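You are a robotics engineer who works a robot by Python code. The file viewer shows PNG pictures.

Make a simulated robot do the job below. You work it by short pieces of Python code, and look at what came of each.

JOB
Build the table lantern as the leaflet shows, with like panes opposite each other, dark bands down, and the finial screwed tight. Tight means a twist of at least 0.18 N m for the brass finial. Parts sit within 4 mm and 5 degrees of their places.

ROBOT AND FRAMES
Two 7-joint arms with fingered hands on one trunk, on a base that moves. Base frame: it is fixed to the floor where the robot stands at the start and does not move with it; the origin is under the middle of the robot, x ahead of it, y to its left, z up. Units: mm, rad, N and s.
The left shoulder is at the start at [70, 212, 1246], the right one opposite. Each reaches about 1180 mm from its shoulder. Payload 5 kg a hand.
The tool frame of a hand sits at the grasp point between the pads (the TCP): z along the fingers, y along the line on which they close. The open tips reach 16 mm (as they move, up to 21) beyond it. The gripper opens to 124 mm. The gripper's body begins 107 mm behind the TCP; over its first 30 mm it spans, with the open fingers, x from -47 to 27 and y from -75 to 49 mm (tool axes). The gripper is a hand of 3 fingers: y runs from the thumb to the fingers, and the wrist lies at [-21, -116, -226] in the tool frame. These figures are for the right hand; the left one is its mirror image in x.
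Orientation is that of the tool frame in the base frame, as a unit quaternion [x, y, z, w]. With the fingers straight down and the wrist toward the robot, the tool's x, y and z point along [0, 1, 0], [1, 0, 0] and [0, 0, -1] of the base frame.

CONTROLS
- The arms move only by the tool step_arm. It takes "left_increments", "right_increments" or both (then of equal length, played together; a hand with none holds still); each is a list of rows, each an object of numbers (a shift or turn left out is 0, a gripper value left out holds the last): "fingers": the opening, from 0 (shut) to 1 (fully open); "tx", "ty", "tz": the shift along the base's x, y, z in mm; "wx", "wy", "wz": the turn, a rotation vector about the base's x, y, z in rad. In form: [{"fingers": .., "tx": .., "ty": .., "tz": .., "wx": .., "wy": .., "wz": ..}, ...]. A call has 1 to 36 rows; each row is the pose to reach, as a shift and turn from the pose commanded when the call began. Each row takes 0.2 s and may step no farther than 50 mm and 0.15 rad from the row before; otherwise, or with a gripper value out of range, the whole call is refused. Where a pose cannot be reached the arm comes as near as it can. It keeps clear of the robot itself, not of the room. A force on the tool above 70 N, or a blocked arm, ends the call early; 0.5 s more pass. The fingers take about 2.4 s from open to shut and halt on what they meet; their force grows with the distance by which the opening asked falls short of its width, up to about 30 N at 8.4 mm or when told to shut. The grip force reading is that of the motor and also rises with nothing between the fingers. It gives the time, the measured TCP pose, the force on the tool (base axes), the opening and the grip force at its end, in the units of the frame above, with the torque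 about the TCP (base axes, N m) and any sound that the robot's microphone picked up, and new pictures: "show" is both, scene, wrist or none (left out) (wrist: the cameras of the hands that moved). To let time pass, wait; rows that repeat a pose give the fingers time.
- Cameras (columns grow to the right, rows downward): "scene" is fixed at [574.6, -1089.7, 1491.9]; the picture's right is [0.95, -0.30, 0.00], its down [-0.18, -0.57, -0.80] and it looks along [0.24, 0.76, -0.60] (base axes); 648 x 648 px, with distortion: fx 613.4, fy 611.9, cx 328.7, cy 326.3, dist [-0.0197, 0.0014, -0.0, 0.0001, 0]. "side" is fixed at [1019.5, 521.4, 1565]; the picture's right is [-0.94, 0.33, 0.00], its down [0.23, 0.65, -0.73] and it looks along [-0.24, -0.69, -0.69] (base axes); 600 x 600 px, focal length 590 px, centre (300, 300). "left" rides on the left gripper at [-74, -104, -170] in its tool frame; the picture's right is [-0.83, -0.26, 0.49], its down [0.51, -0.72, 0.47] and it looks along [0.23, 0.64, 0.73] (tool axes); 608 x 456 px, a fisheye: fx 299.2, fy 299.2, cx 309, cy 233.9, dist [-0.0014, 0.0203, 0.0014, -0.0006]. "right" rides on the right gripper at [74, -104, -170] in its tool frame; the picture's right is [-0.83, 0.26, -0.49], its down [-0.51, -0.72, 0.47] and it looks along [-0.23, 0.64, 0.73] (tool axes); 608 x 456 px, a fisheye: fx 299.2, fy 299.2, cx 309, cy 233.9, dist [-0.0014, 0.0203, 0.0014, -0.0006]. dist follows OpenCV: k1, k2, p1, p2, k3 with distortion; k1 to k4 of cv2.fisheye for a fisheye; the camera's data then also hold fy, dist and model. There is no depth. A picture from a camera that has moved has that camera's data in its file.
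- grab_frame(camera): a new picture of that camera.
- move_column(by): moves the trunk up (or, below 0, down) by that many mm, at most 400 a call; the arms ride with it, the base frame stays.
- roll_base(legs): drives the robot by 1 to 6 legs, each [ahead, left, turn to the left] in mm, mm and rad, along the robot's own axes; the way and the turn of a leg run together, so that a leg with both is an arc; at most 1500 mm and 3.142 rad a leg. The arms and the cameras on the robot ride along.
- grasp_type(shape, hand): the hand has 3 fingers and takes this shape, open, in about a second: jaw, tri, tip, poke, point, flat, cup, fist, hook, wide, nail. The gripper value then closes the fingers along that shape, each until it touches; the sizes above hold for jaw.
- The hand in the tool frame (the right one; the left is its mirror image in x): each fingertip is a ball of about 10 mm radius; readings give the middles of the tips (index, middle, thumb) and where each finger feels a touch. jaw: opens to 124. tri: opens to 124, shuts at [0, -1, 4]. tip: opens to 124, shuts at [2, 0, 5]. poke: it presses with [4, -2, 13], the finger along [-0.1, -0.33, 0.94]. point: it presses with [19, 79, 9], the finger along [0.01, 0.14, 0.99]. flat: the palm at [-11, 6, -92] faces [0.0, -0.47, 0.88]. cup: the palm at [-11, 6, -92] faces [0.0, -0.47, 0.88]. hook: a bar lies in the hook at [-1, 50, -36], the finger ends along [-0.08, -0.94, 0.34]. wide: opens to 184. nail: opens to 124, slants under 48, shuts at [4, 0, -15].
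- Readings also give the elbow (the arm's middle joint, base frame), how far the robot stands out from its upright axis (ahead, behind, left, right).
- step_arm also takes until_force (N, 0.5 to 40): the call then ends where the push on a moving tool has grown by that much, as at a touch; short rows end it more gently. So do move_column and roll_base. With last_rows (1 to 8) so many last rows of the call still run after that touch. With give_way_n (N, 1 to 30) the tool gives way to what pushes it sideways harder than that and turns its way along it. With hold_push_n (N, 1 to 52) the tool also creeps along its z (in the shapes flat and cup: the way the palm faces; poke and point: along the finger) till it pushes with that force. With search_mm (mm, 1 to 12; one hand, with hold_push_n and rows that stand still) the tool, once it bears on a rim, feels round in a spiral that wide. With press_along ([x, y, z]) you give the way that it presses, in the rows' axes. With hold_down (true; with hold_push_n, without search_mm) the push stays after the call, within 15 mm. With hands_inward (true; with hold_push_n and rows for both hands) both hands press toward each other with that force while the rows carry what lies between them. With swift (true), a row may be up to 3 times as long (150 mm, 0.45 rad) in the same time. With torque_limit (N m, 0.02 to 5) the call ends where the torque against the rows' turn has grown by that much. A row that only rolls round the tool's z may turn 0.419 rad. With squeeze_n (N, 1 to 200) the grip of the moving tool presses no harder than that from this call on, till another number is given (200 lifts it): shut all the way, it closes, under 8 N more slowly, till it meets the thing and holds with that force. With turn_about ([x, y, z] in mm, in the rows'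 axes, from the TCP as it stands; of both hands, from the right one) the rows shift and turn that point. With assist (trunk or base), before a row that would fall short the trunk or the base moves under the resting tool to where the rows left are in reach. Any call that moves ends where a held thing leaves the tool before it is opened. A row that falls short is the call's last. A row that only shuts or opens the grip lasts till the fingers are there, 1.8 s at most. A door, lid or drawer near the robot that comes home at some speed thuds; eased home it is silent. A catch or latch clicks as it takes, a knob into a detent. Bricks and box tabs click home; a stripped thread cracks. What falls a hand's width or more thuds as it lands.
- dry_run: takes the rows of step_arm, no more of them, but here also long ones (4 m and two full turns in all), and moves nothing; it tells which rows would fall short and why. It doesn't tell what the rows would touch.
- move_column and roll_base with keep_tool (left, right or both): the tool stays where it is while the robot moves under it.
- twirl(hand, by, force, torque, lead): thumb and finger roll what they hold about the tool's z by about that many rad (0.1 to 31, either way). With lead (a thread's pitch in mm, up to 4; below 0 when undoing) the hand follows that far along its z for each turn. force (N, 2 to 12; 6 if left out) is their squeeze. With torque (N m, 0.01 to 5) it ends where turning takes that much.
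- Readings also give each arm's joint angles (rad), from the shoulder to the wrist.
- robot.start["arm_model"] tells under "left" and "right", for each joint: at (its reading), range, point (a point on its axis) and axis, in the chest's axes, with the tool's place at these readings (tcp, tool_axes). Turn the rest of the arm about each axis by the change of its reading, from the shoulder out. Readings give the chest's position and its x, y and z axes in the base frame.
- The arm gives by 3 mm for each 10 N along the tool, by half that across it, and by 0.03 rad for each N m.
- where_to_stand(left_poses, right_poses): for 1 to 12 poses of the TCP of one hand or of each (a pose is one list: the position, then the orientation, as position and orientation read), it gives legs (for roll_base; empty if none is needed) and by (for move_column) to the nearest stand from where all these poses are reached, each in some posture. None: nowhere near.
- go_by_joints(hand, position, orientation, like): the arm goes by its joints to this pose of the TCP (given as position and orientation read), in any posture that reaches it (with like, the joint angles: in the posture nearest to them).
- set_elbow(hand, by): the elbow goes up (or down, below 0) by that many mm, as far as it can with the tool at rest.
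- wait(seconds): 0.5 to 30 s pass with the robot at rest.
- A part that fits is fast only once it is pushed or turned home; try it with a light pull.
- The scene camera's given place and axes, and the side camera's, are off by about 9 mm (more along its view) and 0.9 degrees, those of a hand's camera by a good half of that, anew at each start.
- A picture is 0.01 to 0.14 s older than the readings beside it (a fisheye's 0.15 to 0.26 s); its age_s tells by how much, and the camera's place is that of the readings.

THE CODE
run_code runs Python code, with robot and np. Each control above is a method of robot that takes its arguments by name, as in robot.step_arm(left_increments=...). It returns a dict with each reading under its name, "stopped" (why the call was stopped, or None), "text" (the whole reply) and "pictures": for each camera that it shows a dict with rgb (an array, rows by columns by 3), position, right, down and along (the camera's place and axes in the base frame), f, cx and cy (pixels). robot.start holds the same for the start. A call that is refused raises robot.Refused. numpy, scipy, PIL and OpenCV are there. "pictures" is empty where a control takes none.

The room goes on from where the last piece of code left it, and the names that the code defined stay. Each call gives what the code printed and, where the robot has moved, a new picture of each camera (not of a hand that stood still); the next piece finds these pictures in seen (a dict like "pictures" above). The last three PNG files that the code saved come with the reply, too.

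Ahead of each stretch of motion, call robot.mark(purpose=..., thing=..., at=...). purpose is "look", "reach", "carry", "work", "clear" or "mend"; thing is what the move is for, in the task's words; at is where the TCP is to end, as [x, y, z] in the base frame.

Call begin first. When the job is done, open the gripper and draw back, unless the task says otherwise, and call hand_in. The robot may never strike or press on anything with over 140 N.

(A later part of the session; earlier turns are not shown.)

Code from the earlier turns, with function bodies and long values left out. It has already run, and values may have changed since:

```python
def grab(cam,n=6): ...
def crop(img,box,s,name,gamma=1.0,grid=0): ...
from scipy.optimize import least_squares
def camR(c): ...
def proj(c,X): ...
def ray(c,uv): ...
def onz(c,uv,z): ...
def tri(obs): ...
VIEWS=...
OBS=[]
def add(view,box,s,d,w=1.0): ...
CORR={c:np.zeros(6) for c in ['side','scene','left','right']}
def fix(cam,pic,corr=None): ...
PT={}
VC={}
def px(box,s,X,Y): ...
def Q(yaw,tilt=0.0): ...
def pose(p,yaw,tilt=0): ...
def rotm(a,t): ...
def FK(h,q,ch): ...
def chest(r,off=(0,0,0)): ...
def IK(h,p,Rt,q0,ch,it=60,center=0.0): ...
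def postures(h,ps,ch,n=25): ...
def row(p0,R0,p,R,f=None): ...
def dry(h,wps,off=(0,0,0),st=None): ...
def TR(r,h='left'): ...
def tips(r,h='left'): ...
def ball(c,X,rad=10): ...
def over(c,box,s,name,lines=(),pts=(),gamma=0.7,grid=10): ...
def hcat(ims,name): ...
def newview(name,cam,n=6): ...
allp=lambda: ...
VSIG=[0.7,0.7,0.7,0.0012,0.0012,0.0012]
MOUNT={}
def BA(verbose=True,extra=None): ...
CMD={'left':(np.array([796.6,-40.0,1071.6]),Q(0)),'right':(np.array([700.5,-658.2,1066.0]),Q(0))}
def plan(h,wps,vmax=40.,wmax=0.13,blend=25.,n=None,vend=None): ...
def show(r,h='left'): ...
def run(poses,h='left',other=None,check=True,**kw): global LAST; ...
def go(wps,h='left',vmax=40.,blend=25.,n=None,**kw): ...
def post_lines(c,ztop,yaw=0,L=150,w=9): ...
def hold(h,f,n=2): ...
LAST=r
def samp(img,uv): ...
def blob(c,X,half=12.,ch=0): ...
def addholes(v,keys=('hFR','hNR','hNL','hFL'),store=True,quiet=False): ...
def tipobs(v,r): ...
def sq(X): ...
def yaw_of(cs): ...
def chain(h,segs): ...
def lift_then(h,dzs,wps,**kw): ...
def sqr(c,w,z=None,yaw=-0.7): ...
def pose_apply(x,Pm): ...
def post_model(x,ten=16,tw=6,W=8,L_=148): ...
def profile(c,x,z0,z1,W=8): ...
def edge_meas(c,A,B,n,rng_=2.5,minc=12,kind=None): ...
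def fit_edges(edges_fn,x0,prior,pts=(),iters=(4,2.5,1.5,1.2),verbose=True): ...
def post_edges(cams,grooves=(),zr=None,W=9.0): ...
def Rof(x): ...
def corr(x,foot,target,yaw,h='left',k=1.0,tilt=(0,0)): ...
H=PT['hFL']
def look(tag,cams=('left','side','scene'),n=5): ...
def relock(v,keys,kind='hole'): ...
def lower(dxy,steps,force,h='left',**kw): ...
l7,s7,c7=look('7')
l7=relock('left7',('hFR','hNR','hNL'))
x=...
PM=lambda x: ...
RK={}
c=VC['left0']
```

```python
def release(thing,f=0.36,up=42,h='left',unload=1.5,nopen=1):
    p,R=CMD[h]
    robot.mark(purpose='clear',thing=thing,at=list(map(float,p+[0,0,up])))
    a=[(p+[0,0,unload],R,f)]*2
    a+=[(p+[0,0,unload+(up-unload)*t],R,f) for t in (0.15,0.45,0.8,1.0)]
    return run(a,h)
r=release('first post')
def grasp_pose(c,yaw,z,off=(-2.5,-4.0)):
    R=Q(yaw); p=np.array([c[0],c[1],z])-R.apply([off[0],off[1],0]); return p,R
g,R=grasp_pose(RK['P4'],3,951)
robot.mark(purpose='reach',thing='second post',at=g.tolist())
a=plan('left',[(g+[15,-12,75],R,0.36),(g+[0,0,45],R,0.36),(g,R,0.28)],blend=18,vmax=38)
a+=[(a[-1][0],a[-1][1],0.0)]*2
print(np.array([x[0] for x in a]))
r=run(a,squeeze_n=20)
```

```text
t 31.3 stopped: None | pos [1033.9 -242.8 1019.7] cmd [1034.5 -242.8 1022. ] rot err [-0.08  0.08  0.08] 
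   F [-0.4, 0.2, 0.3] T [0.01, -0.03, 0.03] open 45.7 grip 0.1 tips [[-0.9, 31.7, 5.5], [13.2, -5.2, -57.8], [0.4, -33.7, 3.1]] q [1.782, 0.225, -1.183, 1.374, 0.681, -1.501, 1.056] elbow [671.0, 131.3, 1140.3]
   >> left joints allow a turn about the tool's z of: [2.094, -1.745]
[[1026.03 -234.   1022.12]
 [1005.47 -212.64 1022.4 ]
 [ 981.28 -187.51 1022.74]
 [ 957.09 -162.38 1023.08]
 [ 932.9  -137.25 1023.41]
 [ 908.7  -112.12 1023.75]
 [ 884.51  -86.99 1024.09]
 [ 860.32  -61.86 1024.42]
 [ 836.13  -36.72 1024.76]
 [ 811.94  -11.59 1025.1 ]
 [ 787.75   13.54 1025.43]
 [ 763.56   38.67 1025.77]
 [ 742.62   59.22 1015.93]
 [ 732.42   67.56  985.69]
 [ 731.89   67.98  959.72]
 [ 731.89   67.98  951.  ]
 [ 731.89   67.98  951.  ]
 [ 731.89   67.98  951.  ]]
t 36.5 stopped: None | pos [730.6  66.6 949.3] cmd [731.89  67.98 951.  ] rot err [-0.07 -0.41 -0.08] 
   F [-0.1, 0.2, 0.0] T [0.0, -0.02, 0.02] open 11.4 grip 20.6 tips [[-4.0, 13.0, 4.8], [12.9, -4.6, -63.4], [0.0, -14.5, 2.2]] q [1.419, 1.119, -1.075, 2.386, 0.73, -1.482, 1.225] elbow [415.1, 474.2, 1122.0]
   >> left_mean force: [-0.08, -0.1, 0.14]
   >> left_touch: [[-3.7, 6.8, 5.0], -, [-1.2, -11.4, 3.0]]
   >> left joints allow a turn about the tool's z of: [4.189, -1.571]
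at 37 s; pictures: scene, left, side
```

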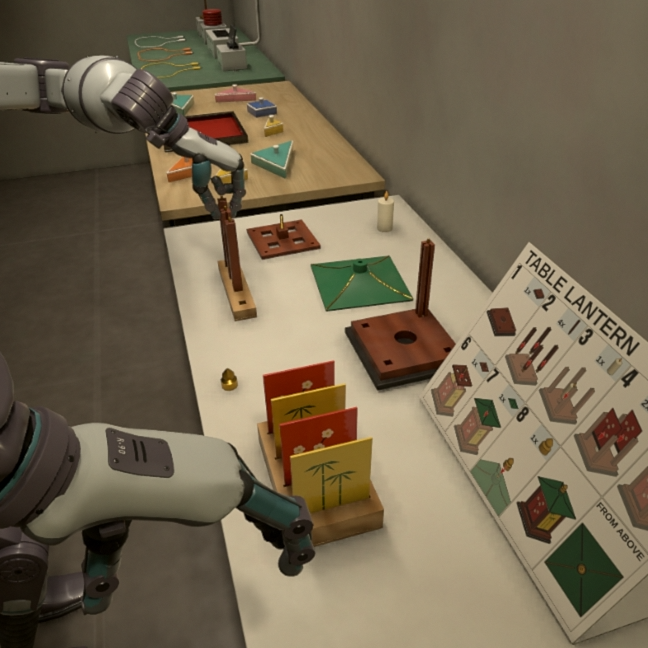

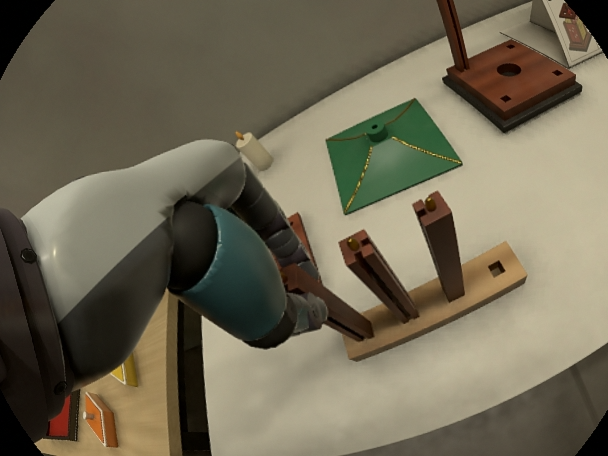

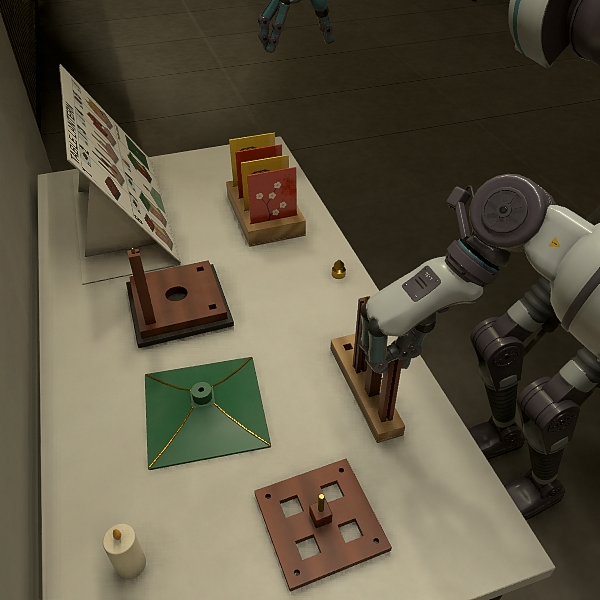

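```python
l8=newview('left8','left',4); addholes('left8',('hFR','hNR','hNL'))
robot.mark(purpose='carry',thing='second post',at=[1031,-353,960])
p,R=CMD['left']
r=run([(p+[0,0,d],R,0.0) for d in (2,6,11,16,21,26)],until_force=5)
l9=newview('left9','left',4)
hcat([crop(l8,(270,250,390,360),5,None,0.6,10),crop(l9,(270,250,390,360),5,None,0.6,10)],'a.png')
```

```text
left8 [('hFR', [2.5, -0.47]), ('hNR', [1.91, -0.52]), ('hNL', [1.91, -0.26])]
t 38.1 stopped: None | pos [732.2  65.5 975.7] cmd [731.89  67.98 977.  ] rot err [-0.07 -0.41 -0.08] 
   F [0.3, 0.4, -0.1] T [0.05, 0.01, 0.0] open 10.8 grip 19.7 tips [[-4.0, 13.0, 4.8], [13.5, -3.1, -71.4], [0.0, -14.5, 2.2]] q [1.47, 1.119, -1.059, 2.389, 0.789, -1.51, 1.215] elbow [424.0, 475.8, 1132.6]
   >> left_touch: [[-3.2, 7.1, 4.8], -, [-0.2, -11.1, 2.7]]
   >> left joints allow a turn about the tool's z of: [4.189, -1.571]
at 38 s; pictures: scene, left, side, a.png
```

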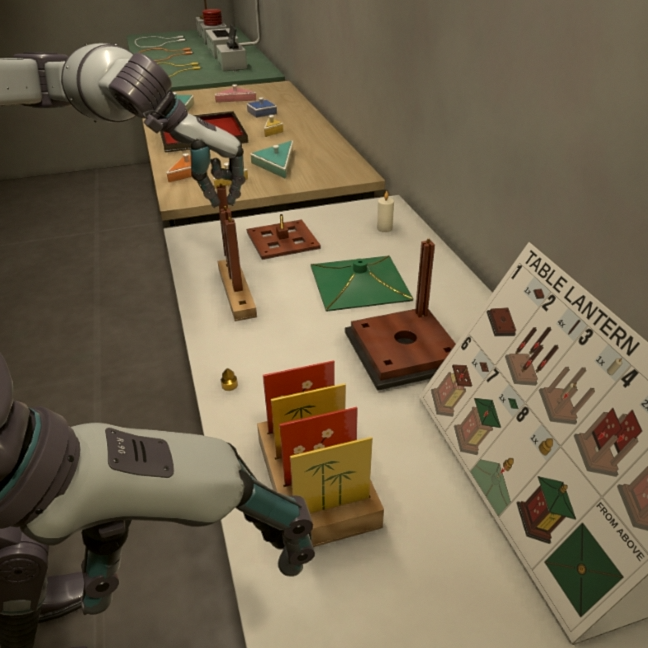

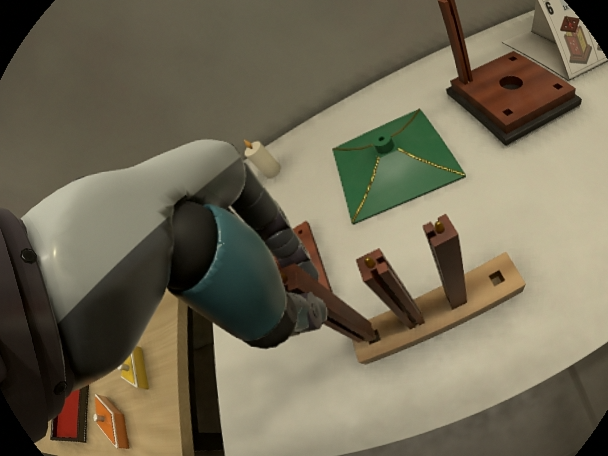

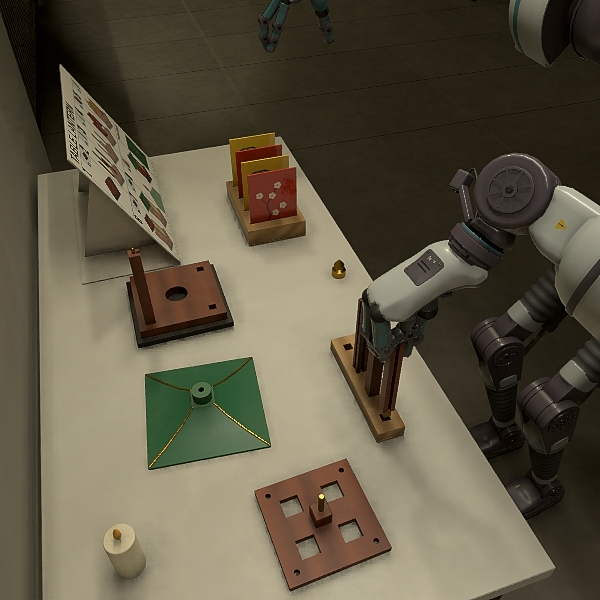

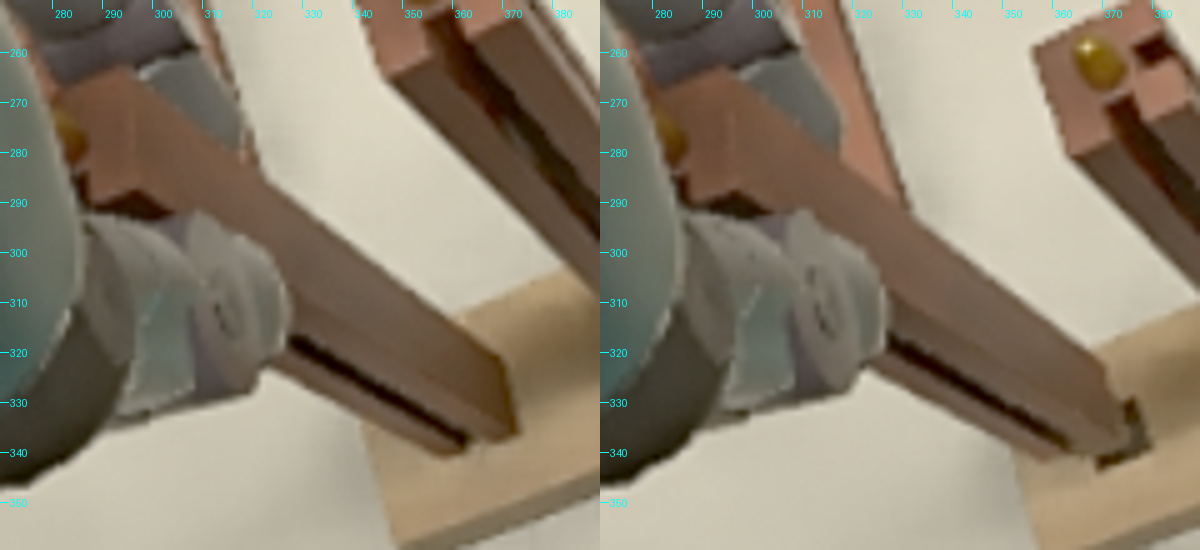

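```python
H=PT['hFR']; R=Q(2.2)
tgt=np.array([H[0]+3.5,H[1]+1.0,982])
r=go([([745,66,1005],R),([820,10,1015],R),([965,-315,1010],R),(tgt+[0,0,14],R),(tgt,R)],blend=20)
def measure_post(tag,key,grooves,zs,holes,zr=None,yaw0=-0.015,img=True,use=(0,1,2)):
    l,s,c=look(tag); l=relock('left'+tag,holes); H=PT[key]
    cams=[[l,s,c][i] for i in use]; zr=zr or [(8,70),(4,100),(4,90)]
    x=fit_edges(post_edges(cams,grooves,[zr[i] for i in use],8.7),[H[0],H[1],zs,0,0,yaw0]+[0]*len(cams),[5,5,1,.1,.1,.2]+[.15]*len(cams),iters=(5,3,1.5,1.2))
    print('tenon - socket',pose_apply(x,np.array([[0,0,-17.]]))[0]-H)
    if img:
        Ls=[sqr(H,6.5)]+post_model(x,17,5.8,8.7,149)
        def bx(c,mx,my):
            u=proj(c,np.vstack(Ls)); return (int(u[:,0].min()-mx),int(u[:,1].min()-my),int(u[:,0].max()+mx),int(u[:,1].max()+my))
        over(l,bx(l,12,12),8,'b.png',Ls,[],0.5)
        hcat([over(s,bx(s,14,8),9,None,Ls,[],0.5),over(c,bx(c,14,8),9,None,Ls,[],0.5)],'c.png')
    return x
x=measure_post('10','hFR',[(-1,0),(0,1)],TR(LAST)[0][2]-123.5,('hNR','hNL'))
```

```text
t 42.0 stopped: None | pos [1030.9 -355.9  982.3] cmd [1030.98 -355.24  982.  ] rot err [-0.16 -0.17  0.23] 
   F [-0.1, -0.2, -0.5] T [-0.03, -0.03, 0.01] open 10.2 grip 19.7 tips [[-3.1, 15.1, 5.1], [13.5, -3.1, -71.4], [-1.0, -15.1, 2.8]] q [1.782, 0.01, -1.246, 1.162, 0.627, -1.457, 1.101] elbow [678.3, 29.6, 1136.9]
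   >> left_touch: [[-2.6, 7.8, 5.2], -, [-0.9, -9.1, 2.8]]
   >> left joints allow a turn about the tool's z of: [1.745, -1.047]
relock [ 0.08  0.87 -1.37] [0.05 0.01 0.62] res [ 0.27  1.6  -0.08 -1.84]
fit [1023.56 -359.38  858.79] tilt/yaw deg [-2.23  3.99  2.8 ] shape [ 1.55  0.13 -0.44] | sd [0.32 0.46 1.  ] [0.39 0.25 1.44]
  edge res [(1, 20, -0.03, 0.21), (2, 15, -0.76, 0.39), (3, 12, 0.21, 0.11), (4, 24, 0.07, 0.44), (5, 10, 0.08, 0.77), (6, 25, 0.17, 0.54), (7, 25, 0.14, 0.09), (8, 15, 1.26, 0.37)]
tenon - socket [-5.1  -3.8   7.33]
at 42 s; pictures: scene, left, side, b.png, c.png
```

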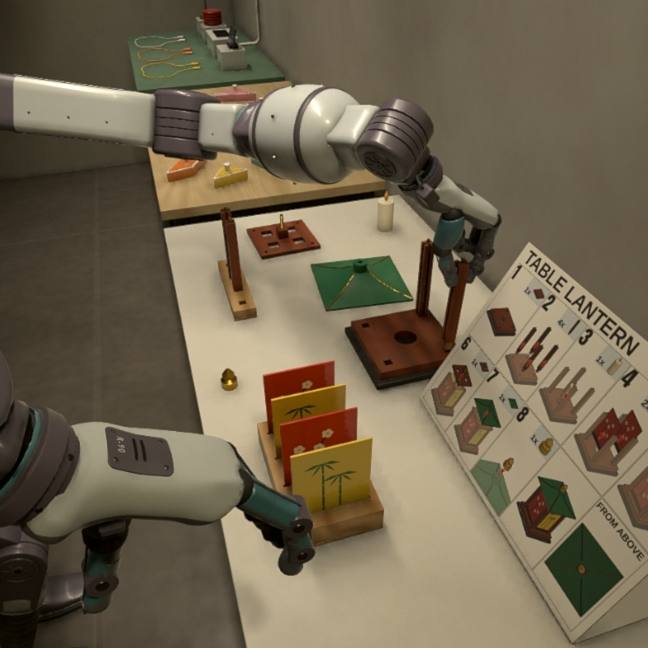

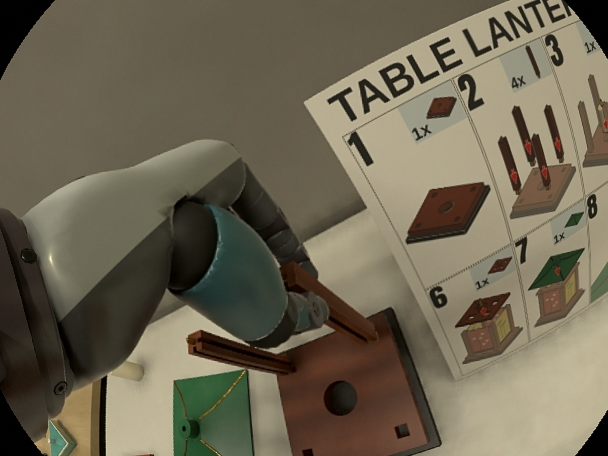

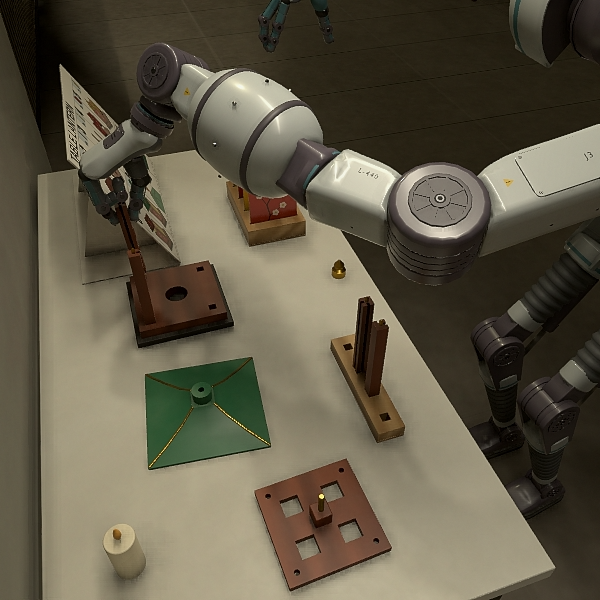

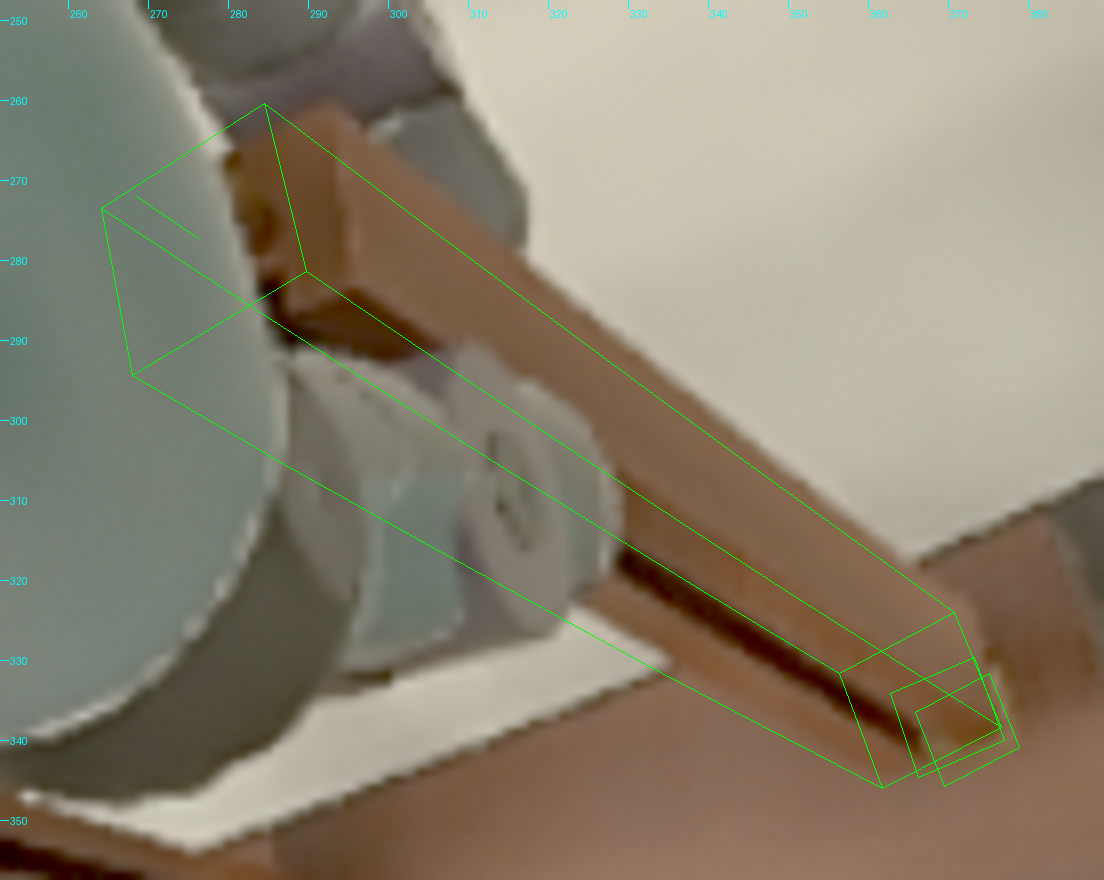

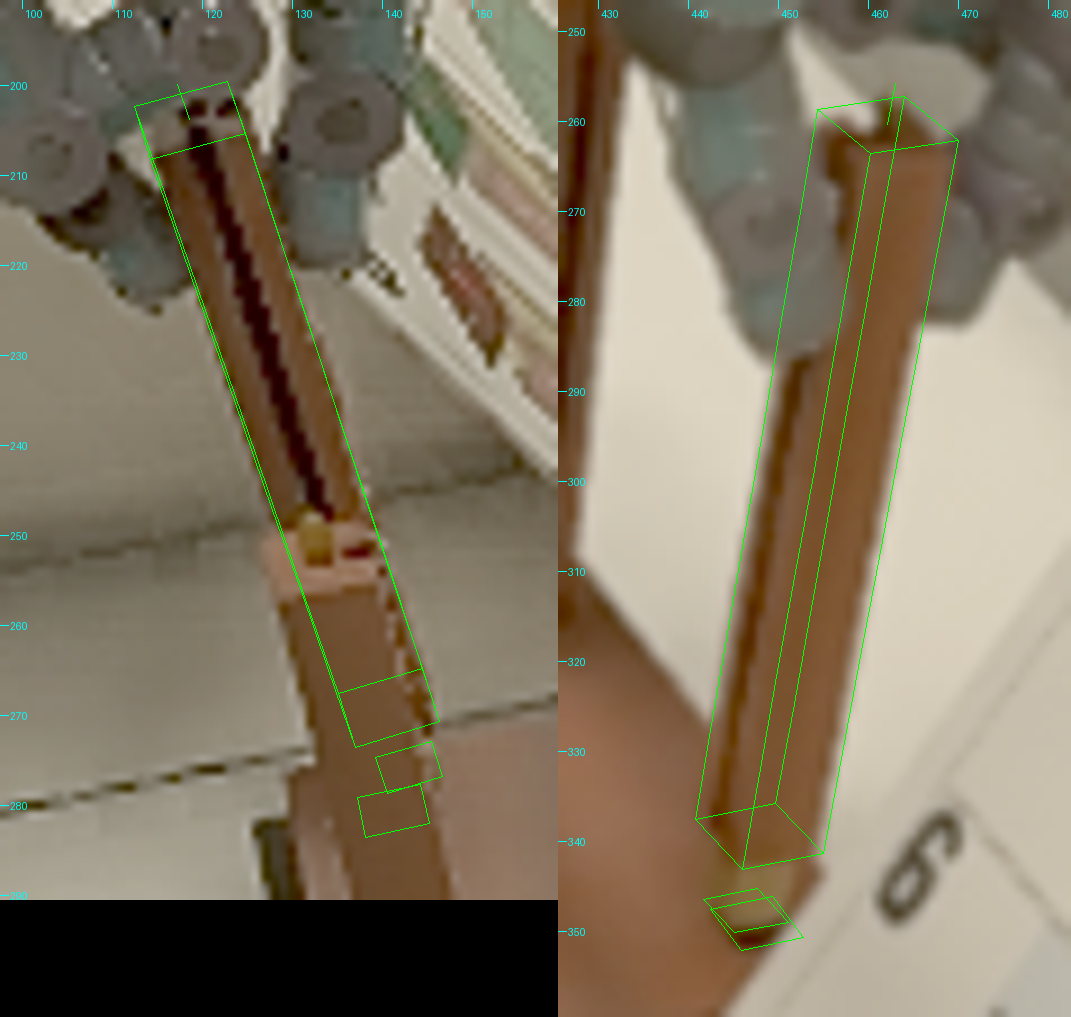

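```python
def relock(v,keys,pts=()):
    cam,pic=VIEWS[v]; c=fix(cam,pic)
    obs=[(PT[k],proj(c,blob(c,PT[k],27. if k=='hC' else 12.))[0],0.15) for k in keys]+list(pts)
    def f(d):
        cc=fix(cam,pic,np.r_[CORR[cam],d])
        return np.r_[np.concatenate([(proj(cc,X)[0]-u)/s for X,u,s in obs]),d/np.array(VSIG)]
    s=least_squares(f,np.zeros(6),x_scale=VSIG); VC[v]=fix(cam,pic,np.r_[CORR[cam],s.x])
    print('relock',s.x[:3],np.degrees(s.x[3:]),'res',s.fun[:-6]*np.repeat([o[2] for o in obs],2)); return VC[v]
for v in ('left5','left6','left7'): print(blob(VC[v],PT['hC'],27.)-PT['hC'])
print(PT['hC']-np.mean([PT[k] for k in('hFR','hFL','hNR','hNL')],0))
def measure_post(tag,key,grooves,zs,holes,zr=None,x0=None,img=True,use=(0,1,2),new=True,pts=(),iters=(5,3,1.5,1.2)):
    if new: look(tag)
    s,c=VC['side'+tag],VC['scene'+tag]; l=relock('left'+tag,holes); H=PT[key]
    cams=[[l,s,c][i] for i in use]; zr=zr or [(8,70),(4,100),(4,90)]
    x0=[H[0],H[1],zs,0,0,-0.015] if x0 is None else list(x0[:6])
    x=fit_edges(post_edges(cams,grooves,[zr[i] for i in use],8.7),x0+[0]*len(cams),[5,5,1,.1,.1,.2]+[.07]*len(cams),[([l,s,c][i],a,b,w) for i,a,b,w in pts],iters=iters)
    print('tenon - socket',pose_apply(x,np.array([[0,0,-17.]]))[0]-H)
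    if img:
        Ls=[sqr(H,6.5)]+post_model(x,17,5.8,8.7,149)
        def bx(c,mx,my):
            u=proj(c,np.vstack(Ls)); return (int(u[:,0].min()-mx),int(u[:,1].min()-my),int(u[:,0].max()+mx),int(u[:,1].max()+my))
        over(l,bx(l,12,12),8,'b.png',Ls,[],0.5)
        hcat([over(s,bx(s,14,8),9,None,Ls,[],0.5),over(c,bx(c,14,8),9,None,Ls,[],0.5)],'c.png')
    return x
x=measure_post('10','hFR',[(-1,0),(0,1)],858.5,('hNR','hC'),[(14,72),(52,115),(14,95)],[1026,-359,858,0,0.04,0],new=False)
```

```text
[1.06 0.37 0.  ]
[0.94 0.4  0.  ]
[0.93 0.24 0.  ]
[-0.31  0.08 -0.09]
relock [-0.62  0.72 -1.28] [ 0.   -0.05  0.  ] res [-0.29 -0.07  0.3   0.13]
fit [1022.33 -364.14  857.99] tilt/yaw deg [-5.53  4.73  3.65] shape [-1.29  0.25 -0.39] | sd [0.65 0.57 1.  ] [0.43 0.4  1.89]
  edge res [(0, 16, -0.75, 0.57), (1, 17, -0.36, 0.6), (3, 24, 0.32, 0.35), (4, 24, 0.01, 0.64), (5, 15, 0.08, 0.44), (6, 25, 0.35, 0.39), (7, 25, 0.57, 0.37), (8, 15, 1.34, 0.11)]
tenon - socket [-6.55 -9.54  6.62]
at 42 s; pictures: b.png, c.png
```

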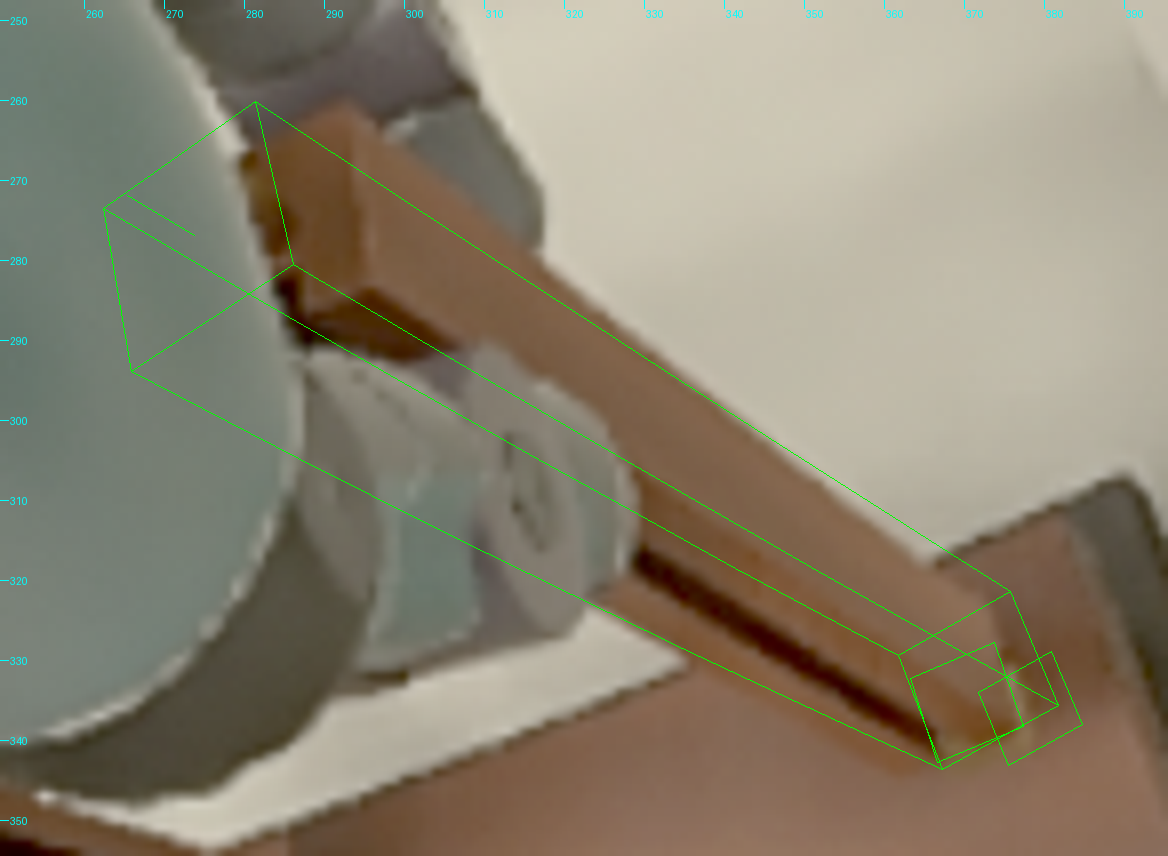

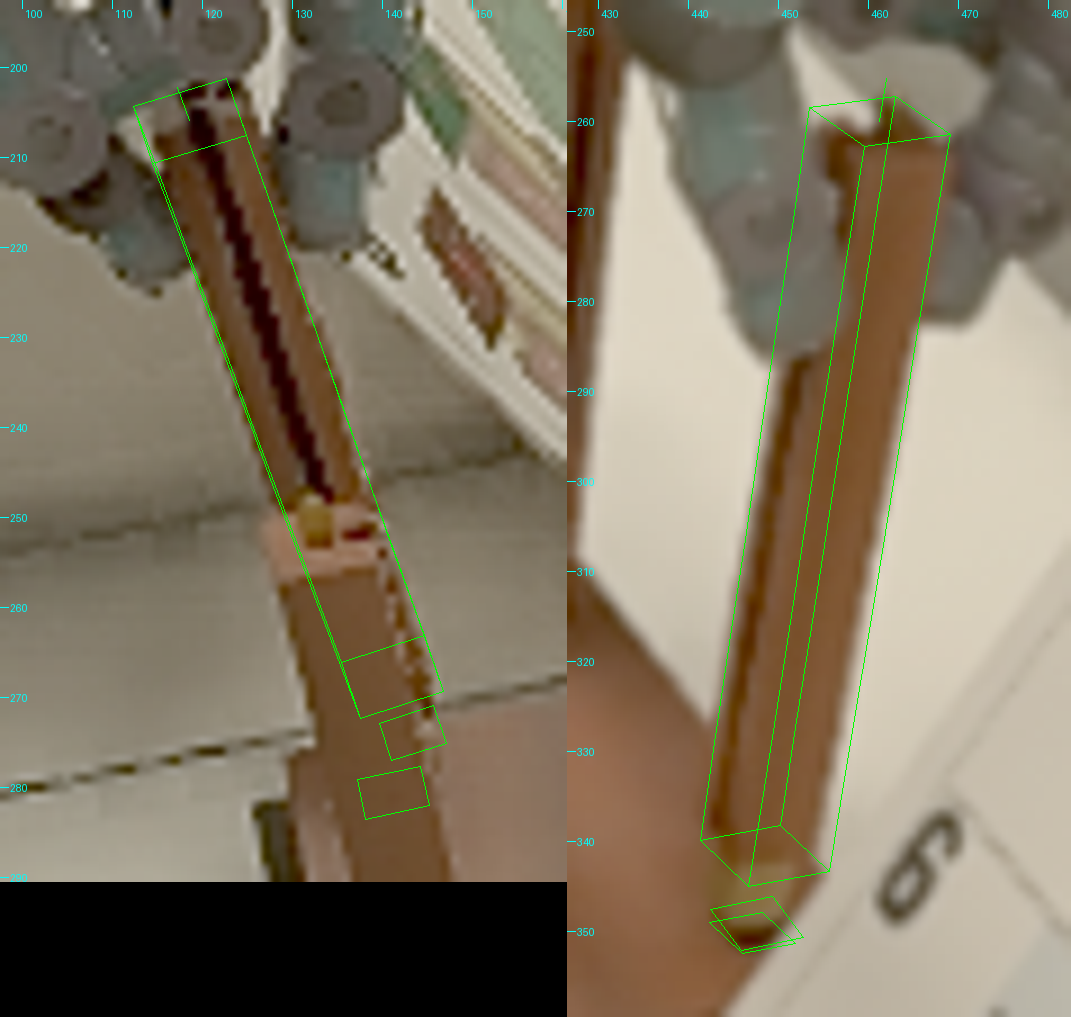

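```python
bl=(250,248); bc=(427,247)
pts=[(0,[8.7,-8.7,149],px(bl,8,345,100),1),(0,[-8.7,-8.7,149],px(bl,8,368,288),1),(0,[-8.7,8.7,0],px(bl,8,905,777),0.7),(2,[-8.7,-8.7,149],px(bc,9,862-567,150),0.7),(2,[8.7,-8.7,149],px(bc,9,952-567,137),0.7),(2,[-8.7,-8.7,0],px(bc,9,745-567,868),0.5)]
cams=[VC['left10'],VC['side10'],VC['scene10']]
s=least_squares(lambda y:np.r_[np.concatenate([(proj(cams[i],pose_apply(y,np.array([a],float)))[0]-b)*w for i,a,b,w in pts]),y[3:6]*10],[1027,-356,858,0,0,0])
print(s.x[:3],np.degrees(s.x[3:]),s.fun)
x=measure_post('10','hFR',[(-1,0),(0,1)],858.5,('hNR','hC'),[(14,72),(52,115),(14,95)],s.x,new=False,pts=pts,iters=(1.8,1.5,1.2,1.2))
```

```text
[1021.5  -361.53  861.88] [-1.14  2.55 -2.98] [-0.51 -0.31  0.29 -0.27  0.05 -0.29 -1.04  0.52 -0.76  0.7  -0.69 -0.15 -0.2   0.44 -0.52]
relock [-0.62  0.72 -1.28] [ 0.   -0.05  0.  ] res [-0.29 -0.07  0.3   0.13]
fit [1023.9  -358.54  861.17] tilt/yaw deg [-0.11  1.94 -5.67] shape [-0.11 -3.41 -0.03] | sd [0.44 0.36 0.74] [0.27 0.31 0.81]
  edge res [(0, 8, 0.16, 0.12), (1, 24, 0.12, 0.22), (2, 15, 0.05, 0.15), (3, 20, -0.42, 0.17), (4, 22, -0.24, 0.59), (5, 15, 1.13, 0.46), (6, 24, -0.33, 0.2), (7, 25, -0.18, 0.19), (8, 15, 0.51, 0.22)]
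  pt res [[0.0, -0.4], [-0.1, 0.1], [-3.5, -1.6], [-1.5, 0.9], [-0.9, 1.4], [-1.3, -1.3]]
tenon - socket [-4.16 -2.34  9.67]
at 42 s; pictures: b.png, c.png
```

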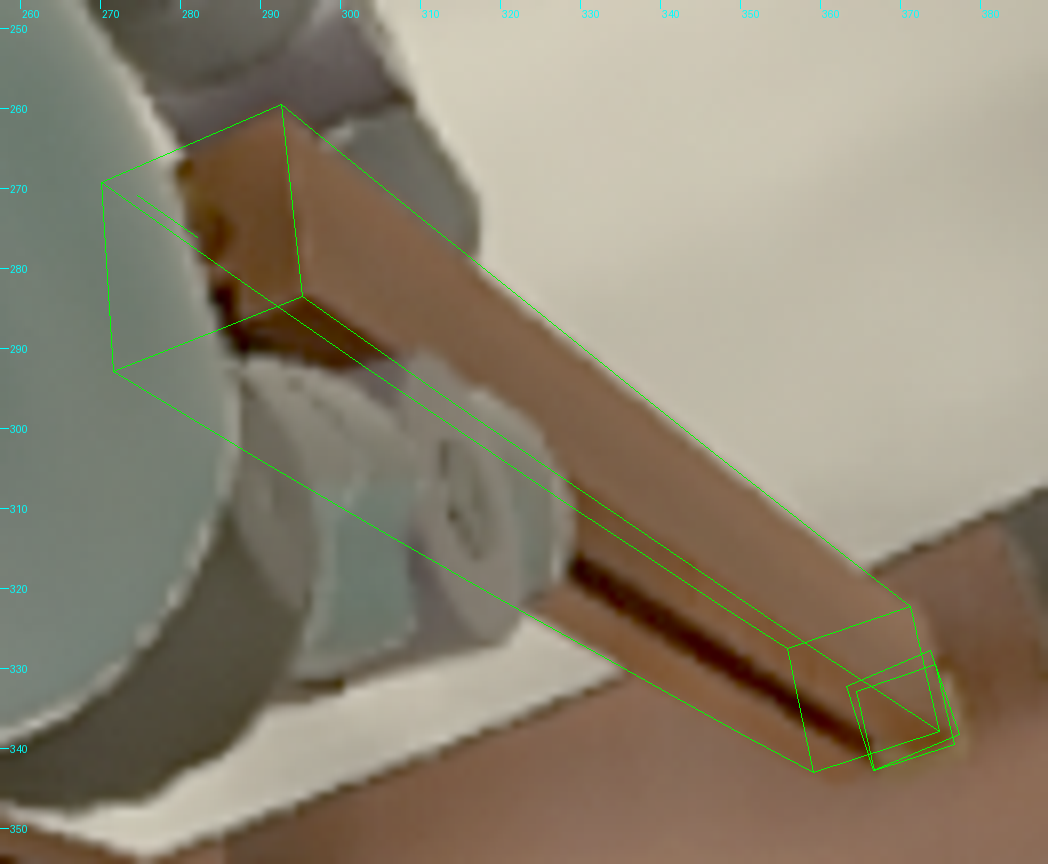

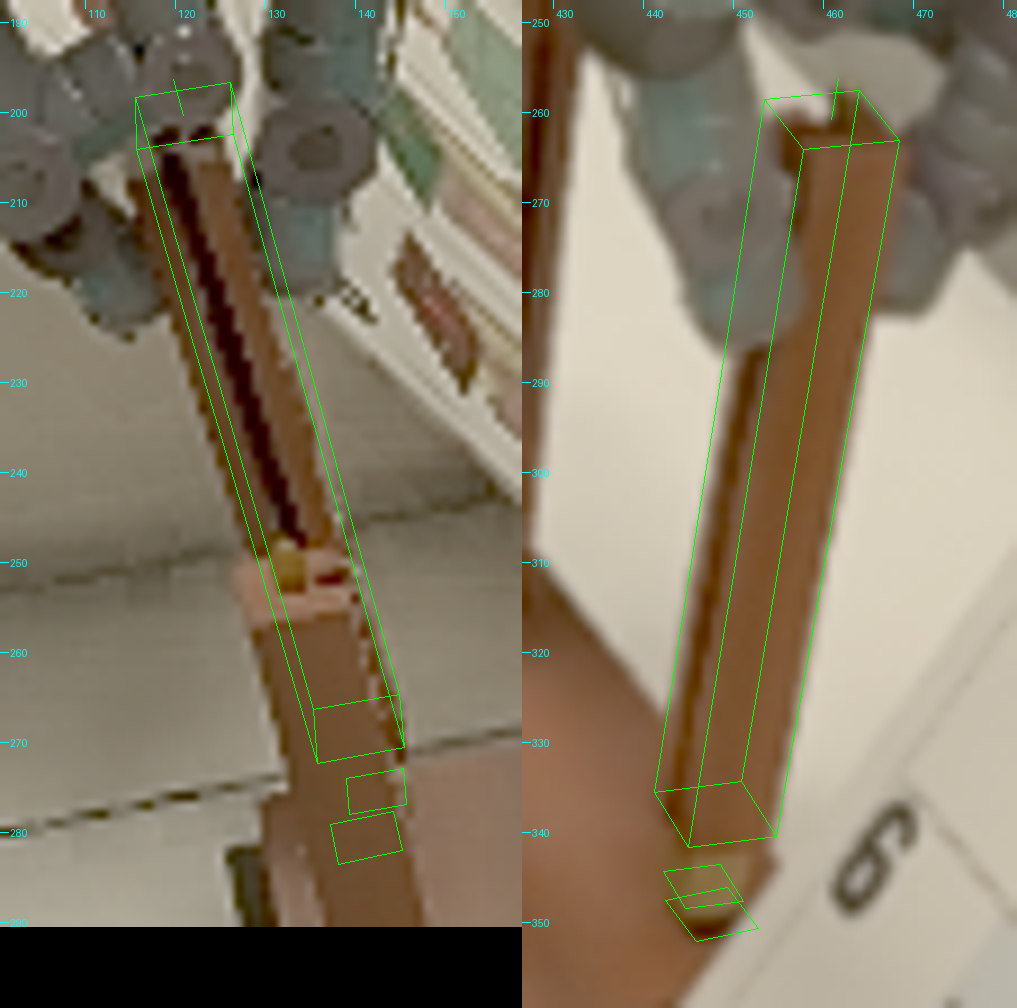

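```python
pts=[(0,[8.7,-8.7,149],px(bl,8,345,100),1),(0,[-8.7,-8.7,149],px(bl,8,368,288),1),(0,[-8.7,8.7,0],px(bl,8,905,777),0.7),(1,[0,8.7,149],px((101,188),9,174,175),0.7),(2,[8.7,-8.7,149],px(bc,9,952-567,137),0.5),(2,[-8.7,-8.7,0],px(bc,9,745-567,868),0.3)]
def linec(c,y,A,B,uv):
    a,b=proj(c,pose_apply(y,np.array([A,B],float))); d=(b-a)/np.linalg.norm(b-a); return d[0]*(uv[1]-a[1])-d[1]*(uv[0]-a[0])
s=least_squares(lambda y:np.r_[np.concatenate([(proj(cams[i],pose_apply(y,np.array([a],float)))[0]-b)*w for i,a,b,w in pts]),y[3:6]*10,2*linec(cams[1],y,[0,8.7,149],[0,8.7,40],px((101,188),9,290,530)),2*linec(cams[2],y,[-8.7,0,100],[-8.7,0,10],px((427,248),9,677-522,790))],[1027,-356,858,0,0,0])
print(s.x[:3],np.degrees(s.x[3:]),s.fun)
x=measure_post('10','hFR',[(-1,0),(0,1)],858.5,('hNR','hC'),[(14,72),(52,115),(14,95)],s.x,new=False,pts=pts,iters=(1.8,1.5,1.2,1.2))
```

```text
[1023.15 -359.68  856.71] [-1.38  3.35 -4.02] [-0.16  0.31 -0.11 -0.45 -0.37 -0.34  0.24 -0.13 -0.09  1.44 -0.43  0.35 -0.24  0.58 -0.7   0.45  0.22]
relock [-0.62  0.72 -1.28] [ 0.   -0.05  0.  ] res [-0.29 -0.07  0.3   0.13]
fit [1023.72 -358.22  855.54] tilt/yaw deg [-1.05  3.43 -4.02] shape [ 0.06 -0.08 -0.1 ] | sd [0.38 0.35 0.62] [0.25 0.24 0.77]
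  edge res [(0, 6, -0.08, 0.13), (1, 21, -0.05, 0.07), (2, 15, 0.02, 0.11), (3, 22, 0.07, 0.1), (4, 24, 0.85, 0.62), (5, 15, -0.21, 0.58), (6, 22, 0.0, 0.11), (7, 25, 0.09, 0.06), (8, 15, 0.95, 0.38)]
  pt res [[-0.2, 0.5], [-0.2, -0.4], [-1.6, -0.3], [0.0, 0.7], [-0.0, 3.3], [-1.6, 1.2]]
tenon - socket [-4.78 -2.29  4.06]
at 42 s; pictures: b.png, c.png
```

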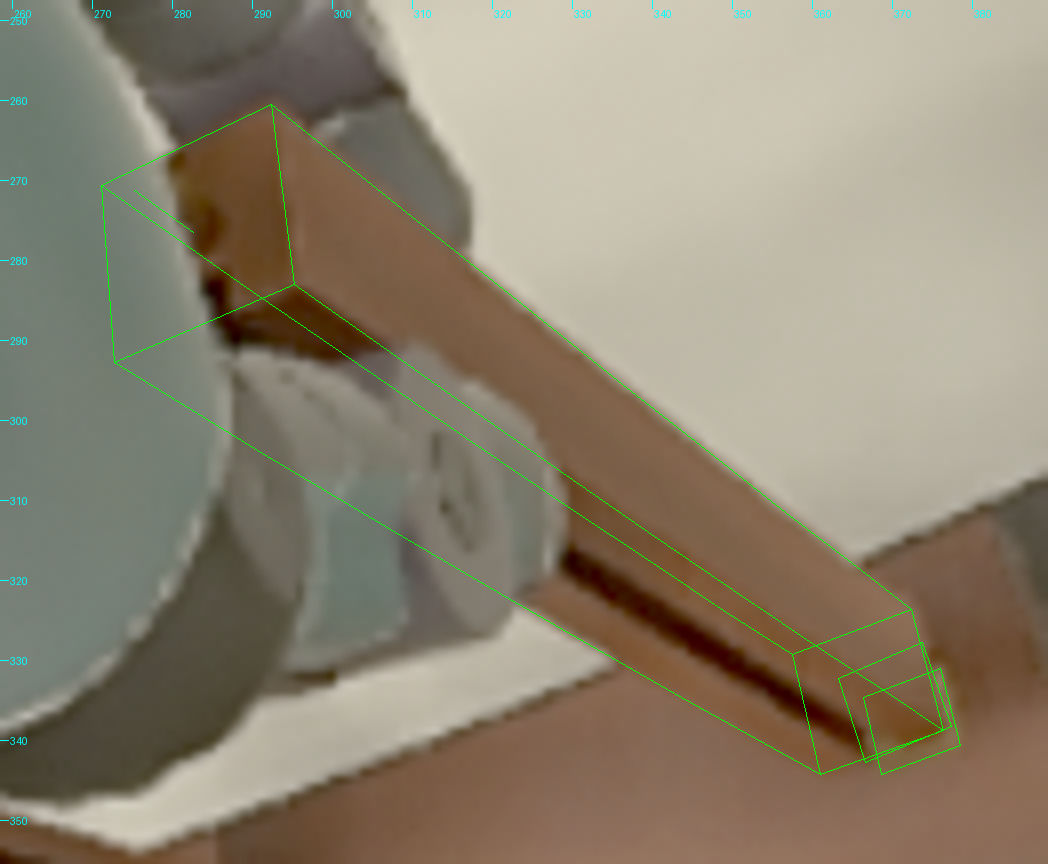

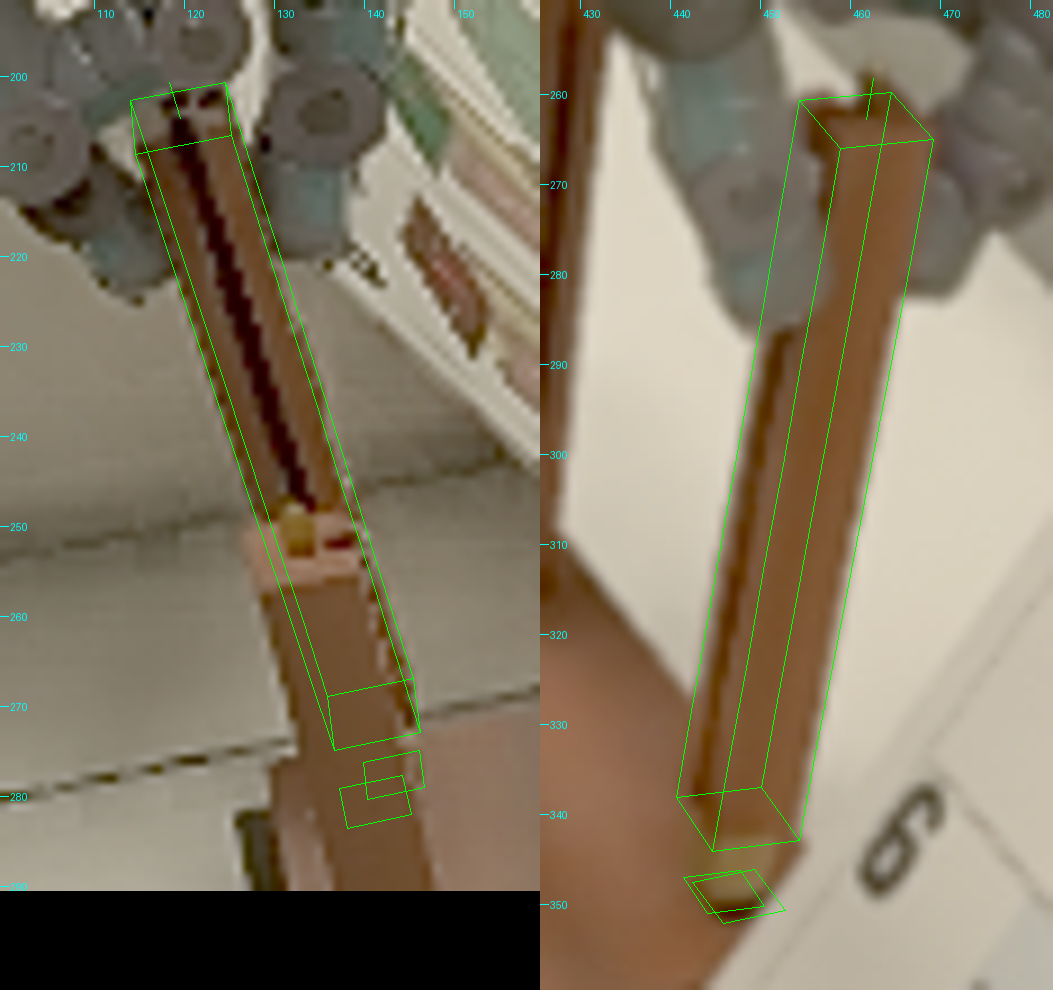

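```python
def wrap(fn,wts):
    def g(y,xs):
        E=fn(y,xs); return [(c,A,B,n,w*wts.get(i,1),k) for i,(c,A,B,n,w,k) in enumerate(E)]
    return g
fn=post_edges(cams,[(-1,0),(0,1)],[(14,72),(50,120),(14,95)],8.7)
x=fit_edges(wrap(fn,{5:4,3:2,4:1.5,8:0.3}),list(x[:6])+[0,0,0],[5,5,2,.1,.1,.2,.07,.07,.07],[(cams[i],a,b,w) for i,a,b,w in pts[:4]],iters=(2,2,2,1.8,1.5,1.2))
print(pose_apply(x,np.array([[0,0,-17.]]))[0]-H)
Ls=[sqr(H,6.5)]+post_model(x,17,5.8,8.7,149)
over(cams[0],(260,250,390,355),8,'b.png',Ls,[],0.5)
hcat([over(cams[1],(100,190,160,290),9,None,Ls,[],0.5),over(cams[2],(427,250,482,360),9,None,Ls,[],0.5)],'c.png')
hcat([profile(c,x,55,70,8.7) for c in cams],'a.png')
```

```text
fit [1023.88 -358.18  855.24] tilt/yaw deg [-1.08  3.35 -2.52] shape [ 0.11  0.02 -0.17] | sd [0.3  0.32 0.63] [0.24 0.18 0.67]
  edge res [(0, 6, -0.17, 0.13), (1, 22, -0.1, 0.06), (2, 15, 0.28, 0.1), (3, 22, 0.09, 0.18), (4, 23, 0.79, 0.65), (5, 15, -0.09, 0.6), (6, 23, 0.03, 0.28), (7, 25, 0.11, 0.07), (8, 15, 1.05, 0.37)]
  pt res [[-0.4, 0.7], [0.2, -0.6], [-1.3, -0.2], [0.2, 0.8]]
[-4.6  -2.26  3.76]
at 42 s; pictures: b.png, c.png, a.png
```

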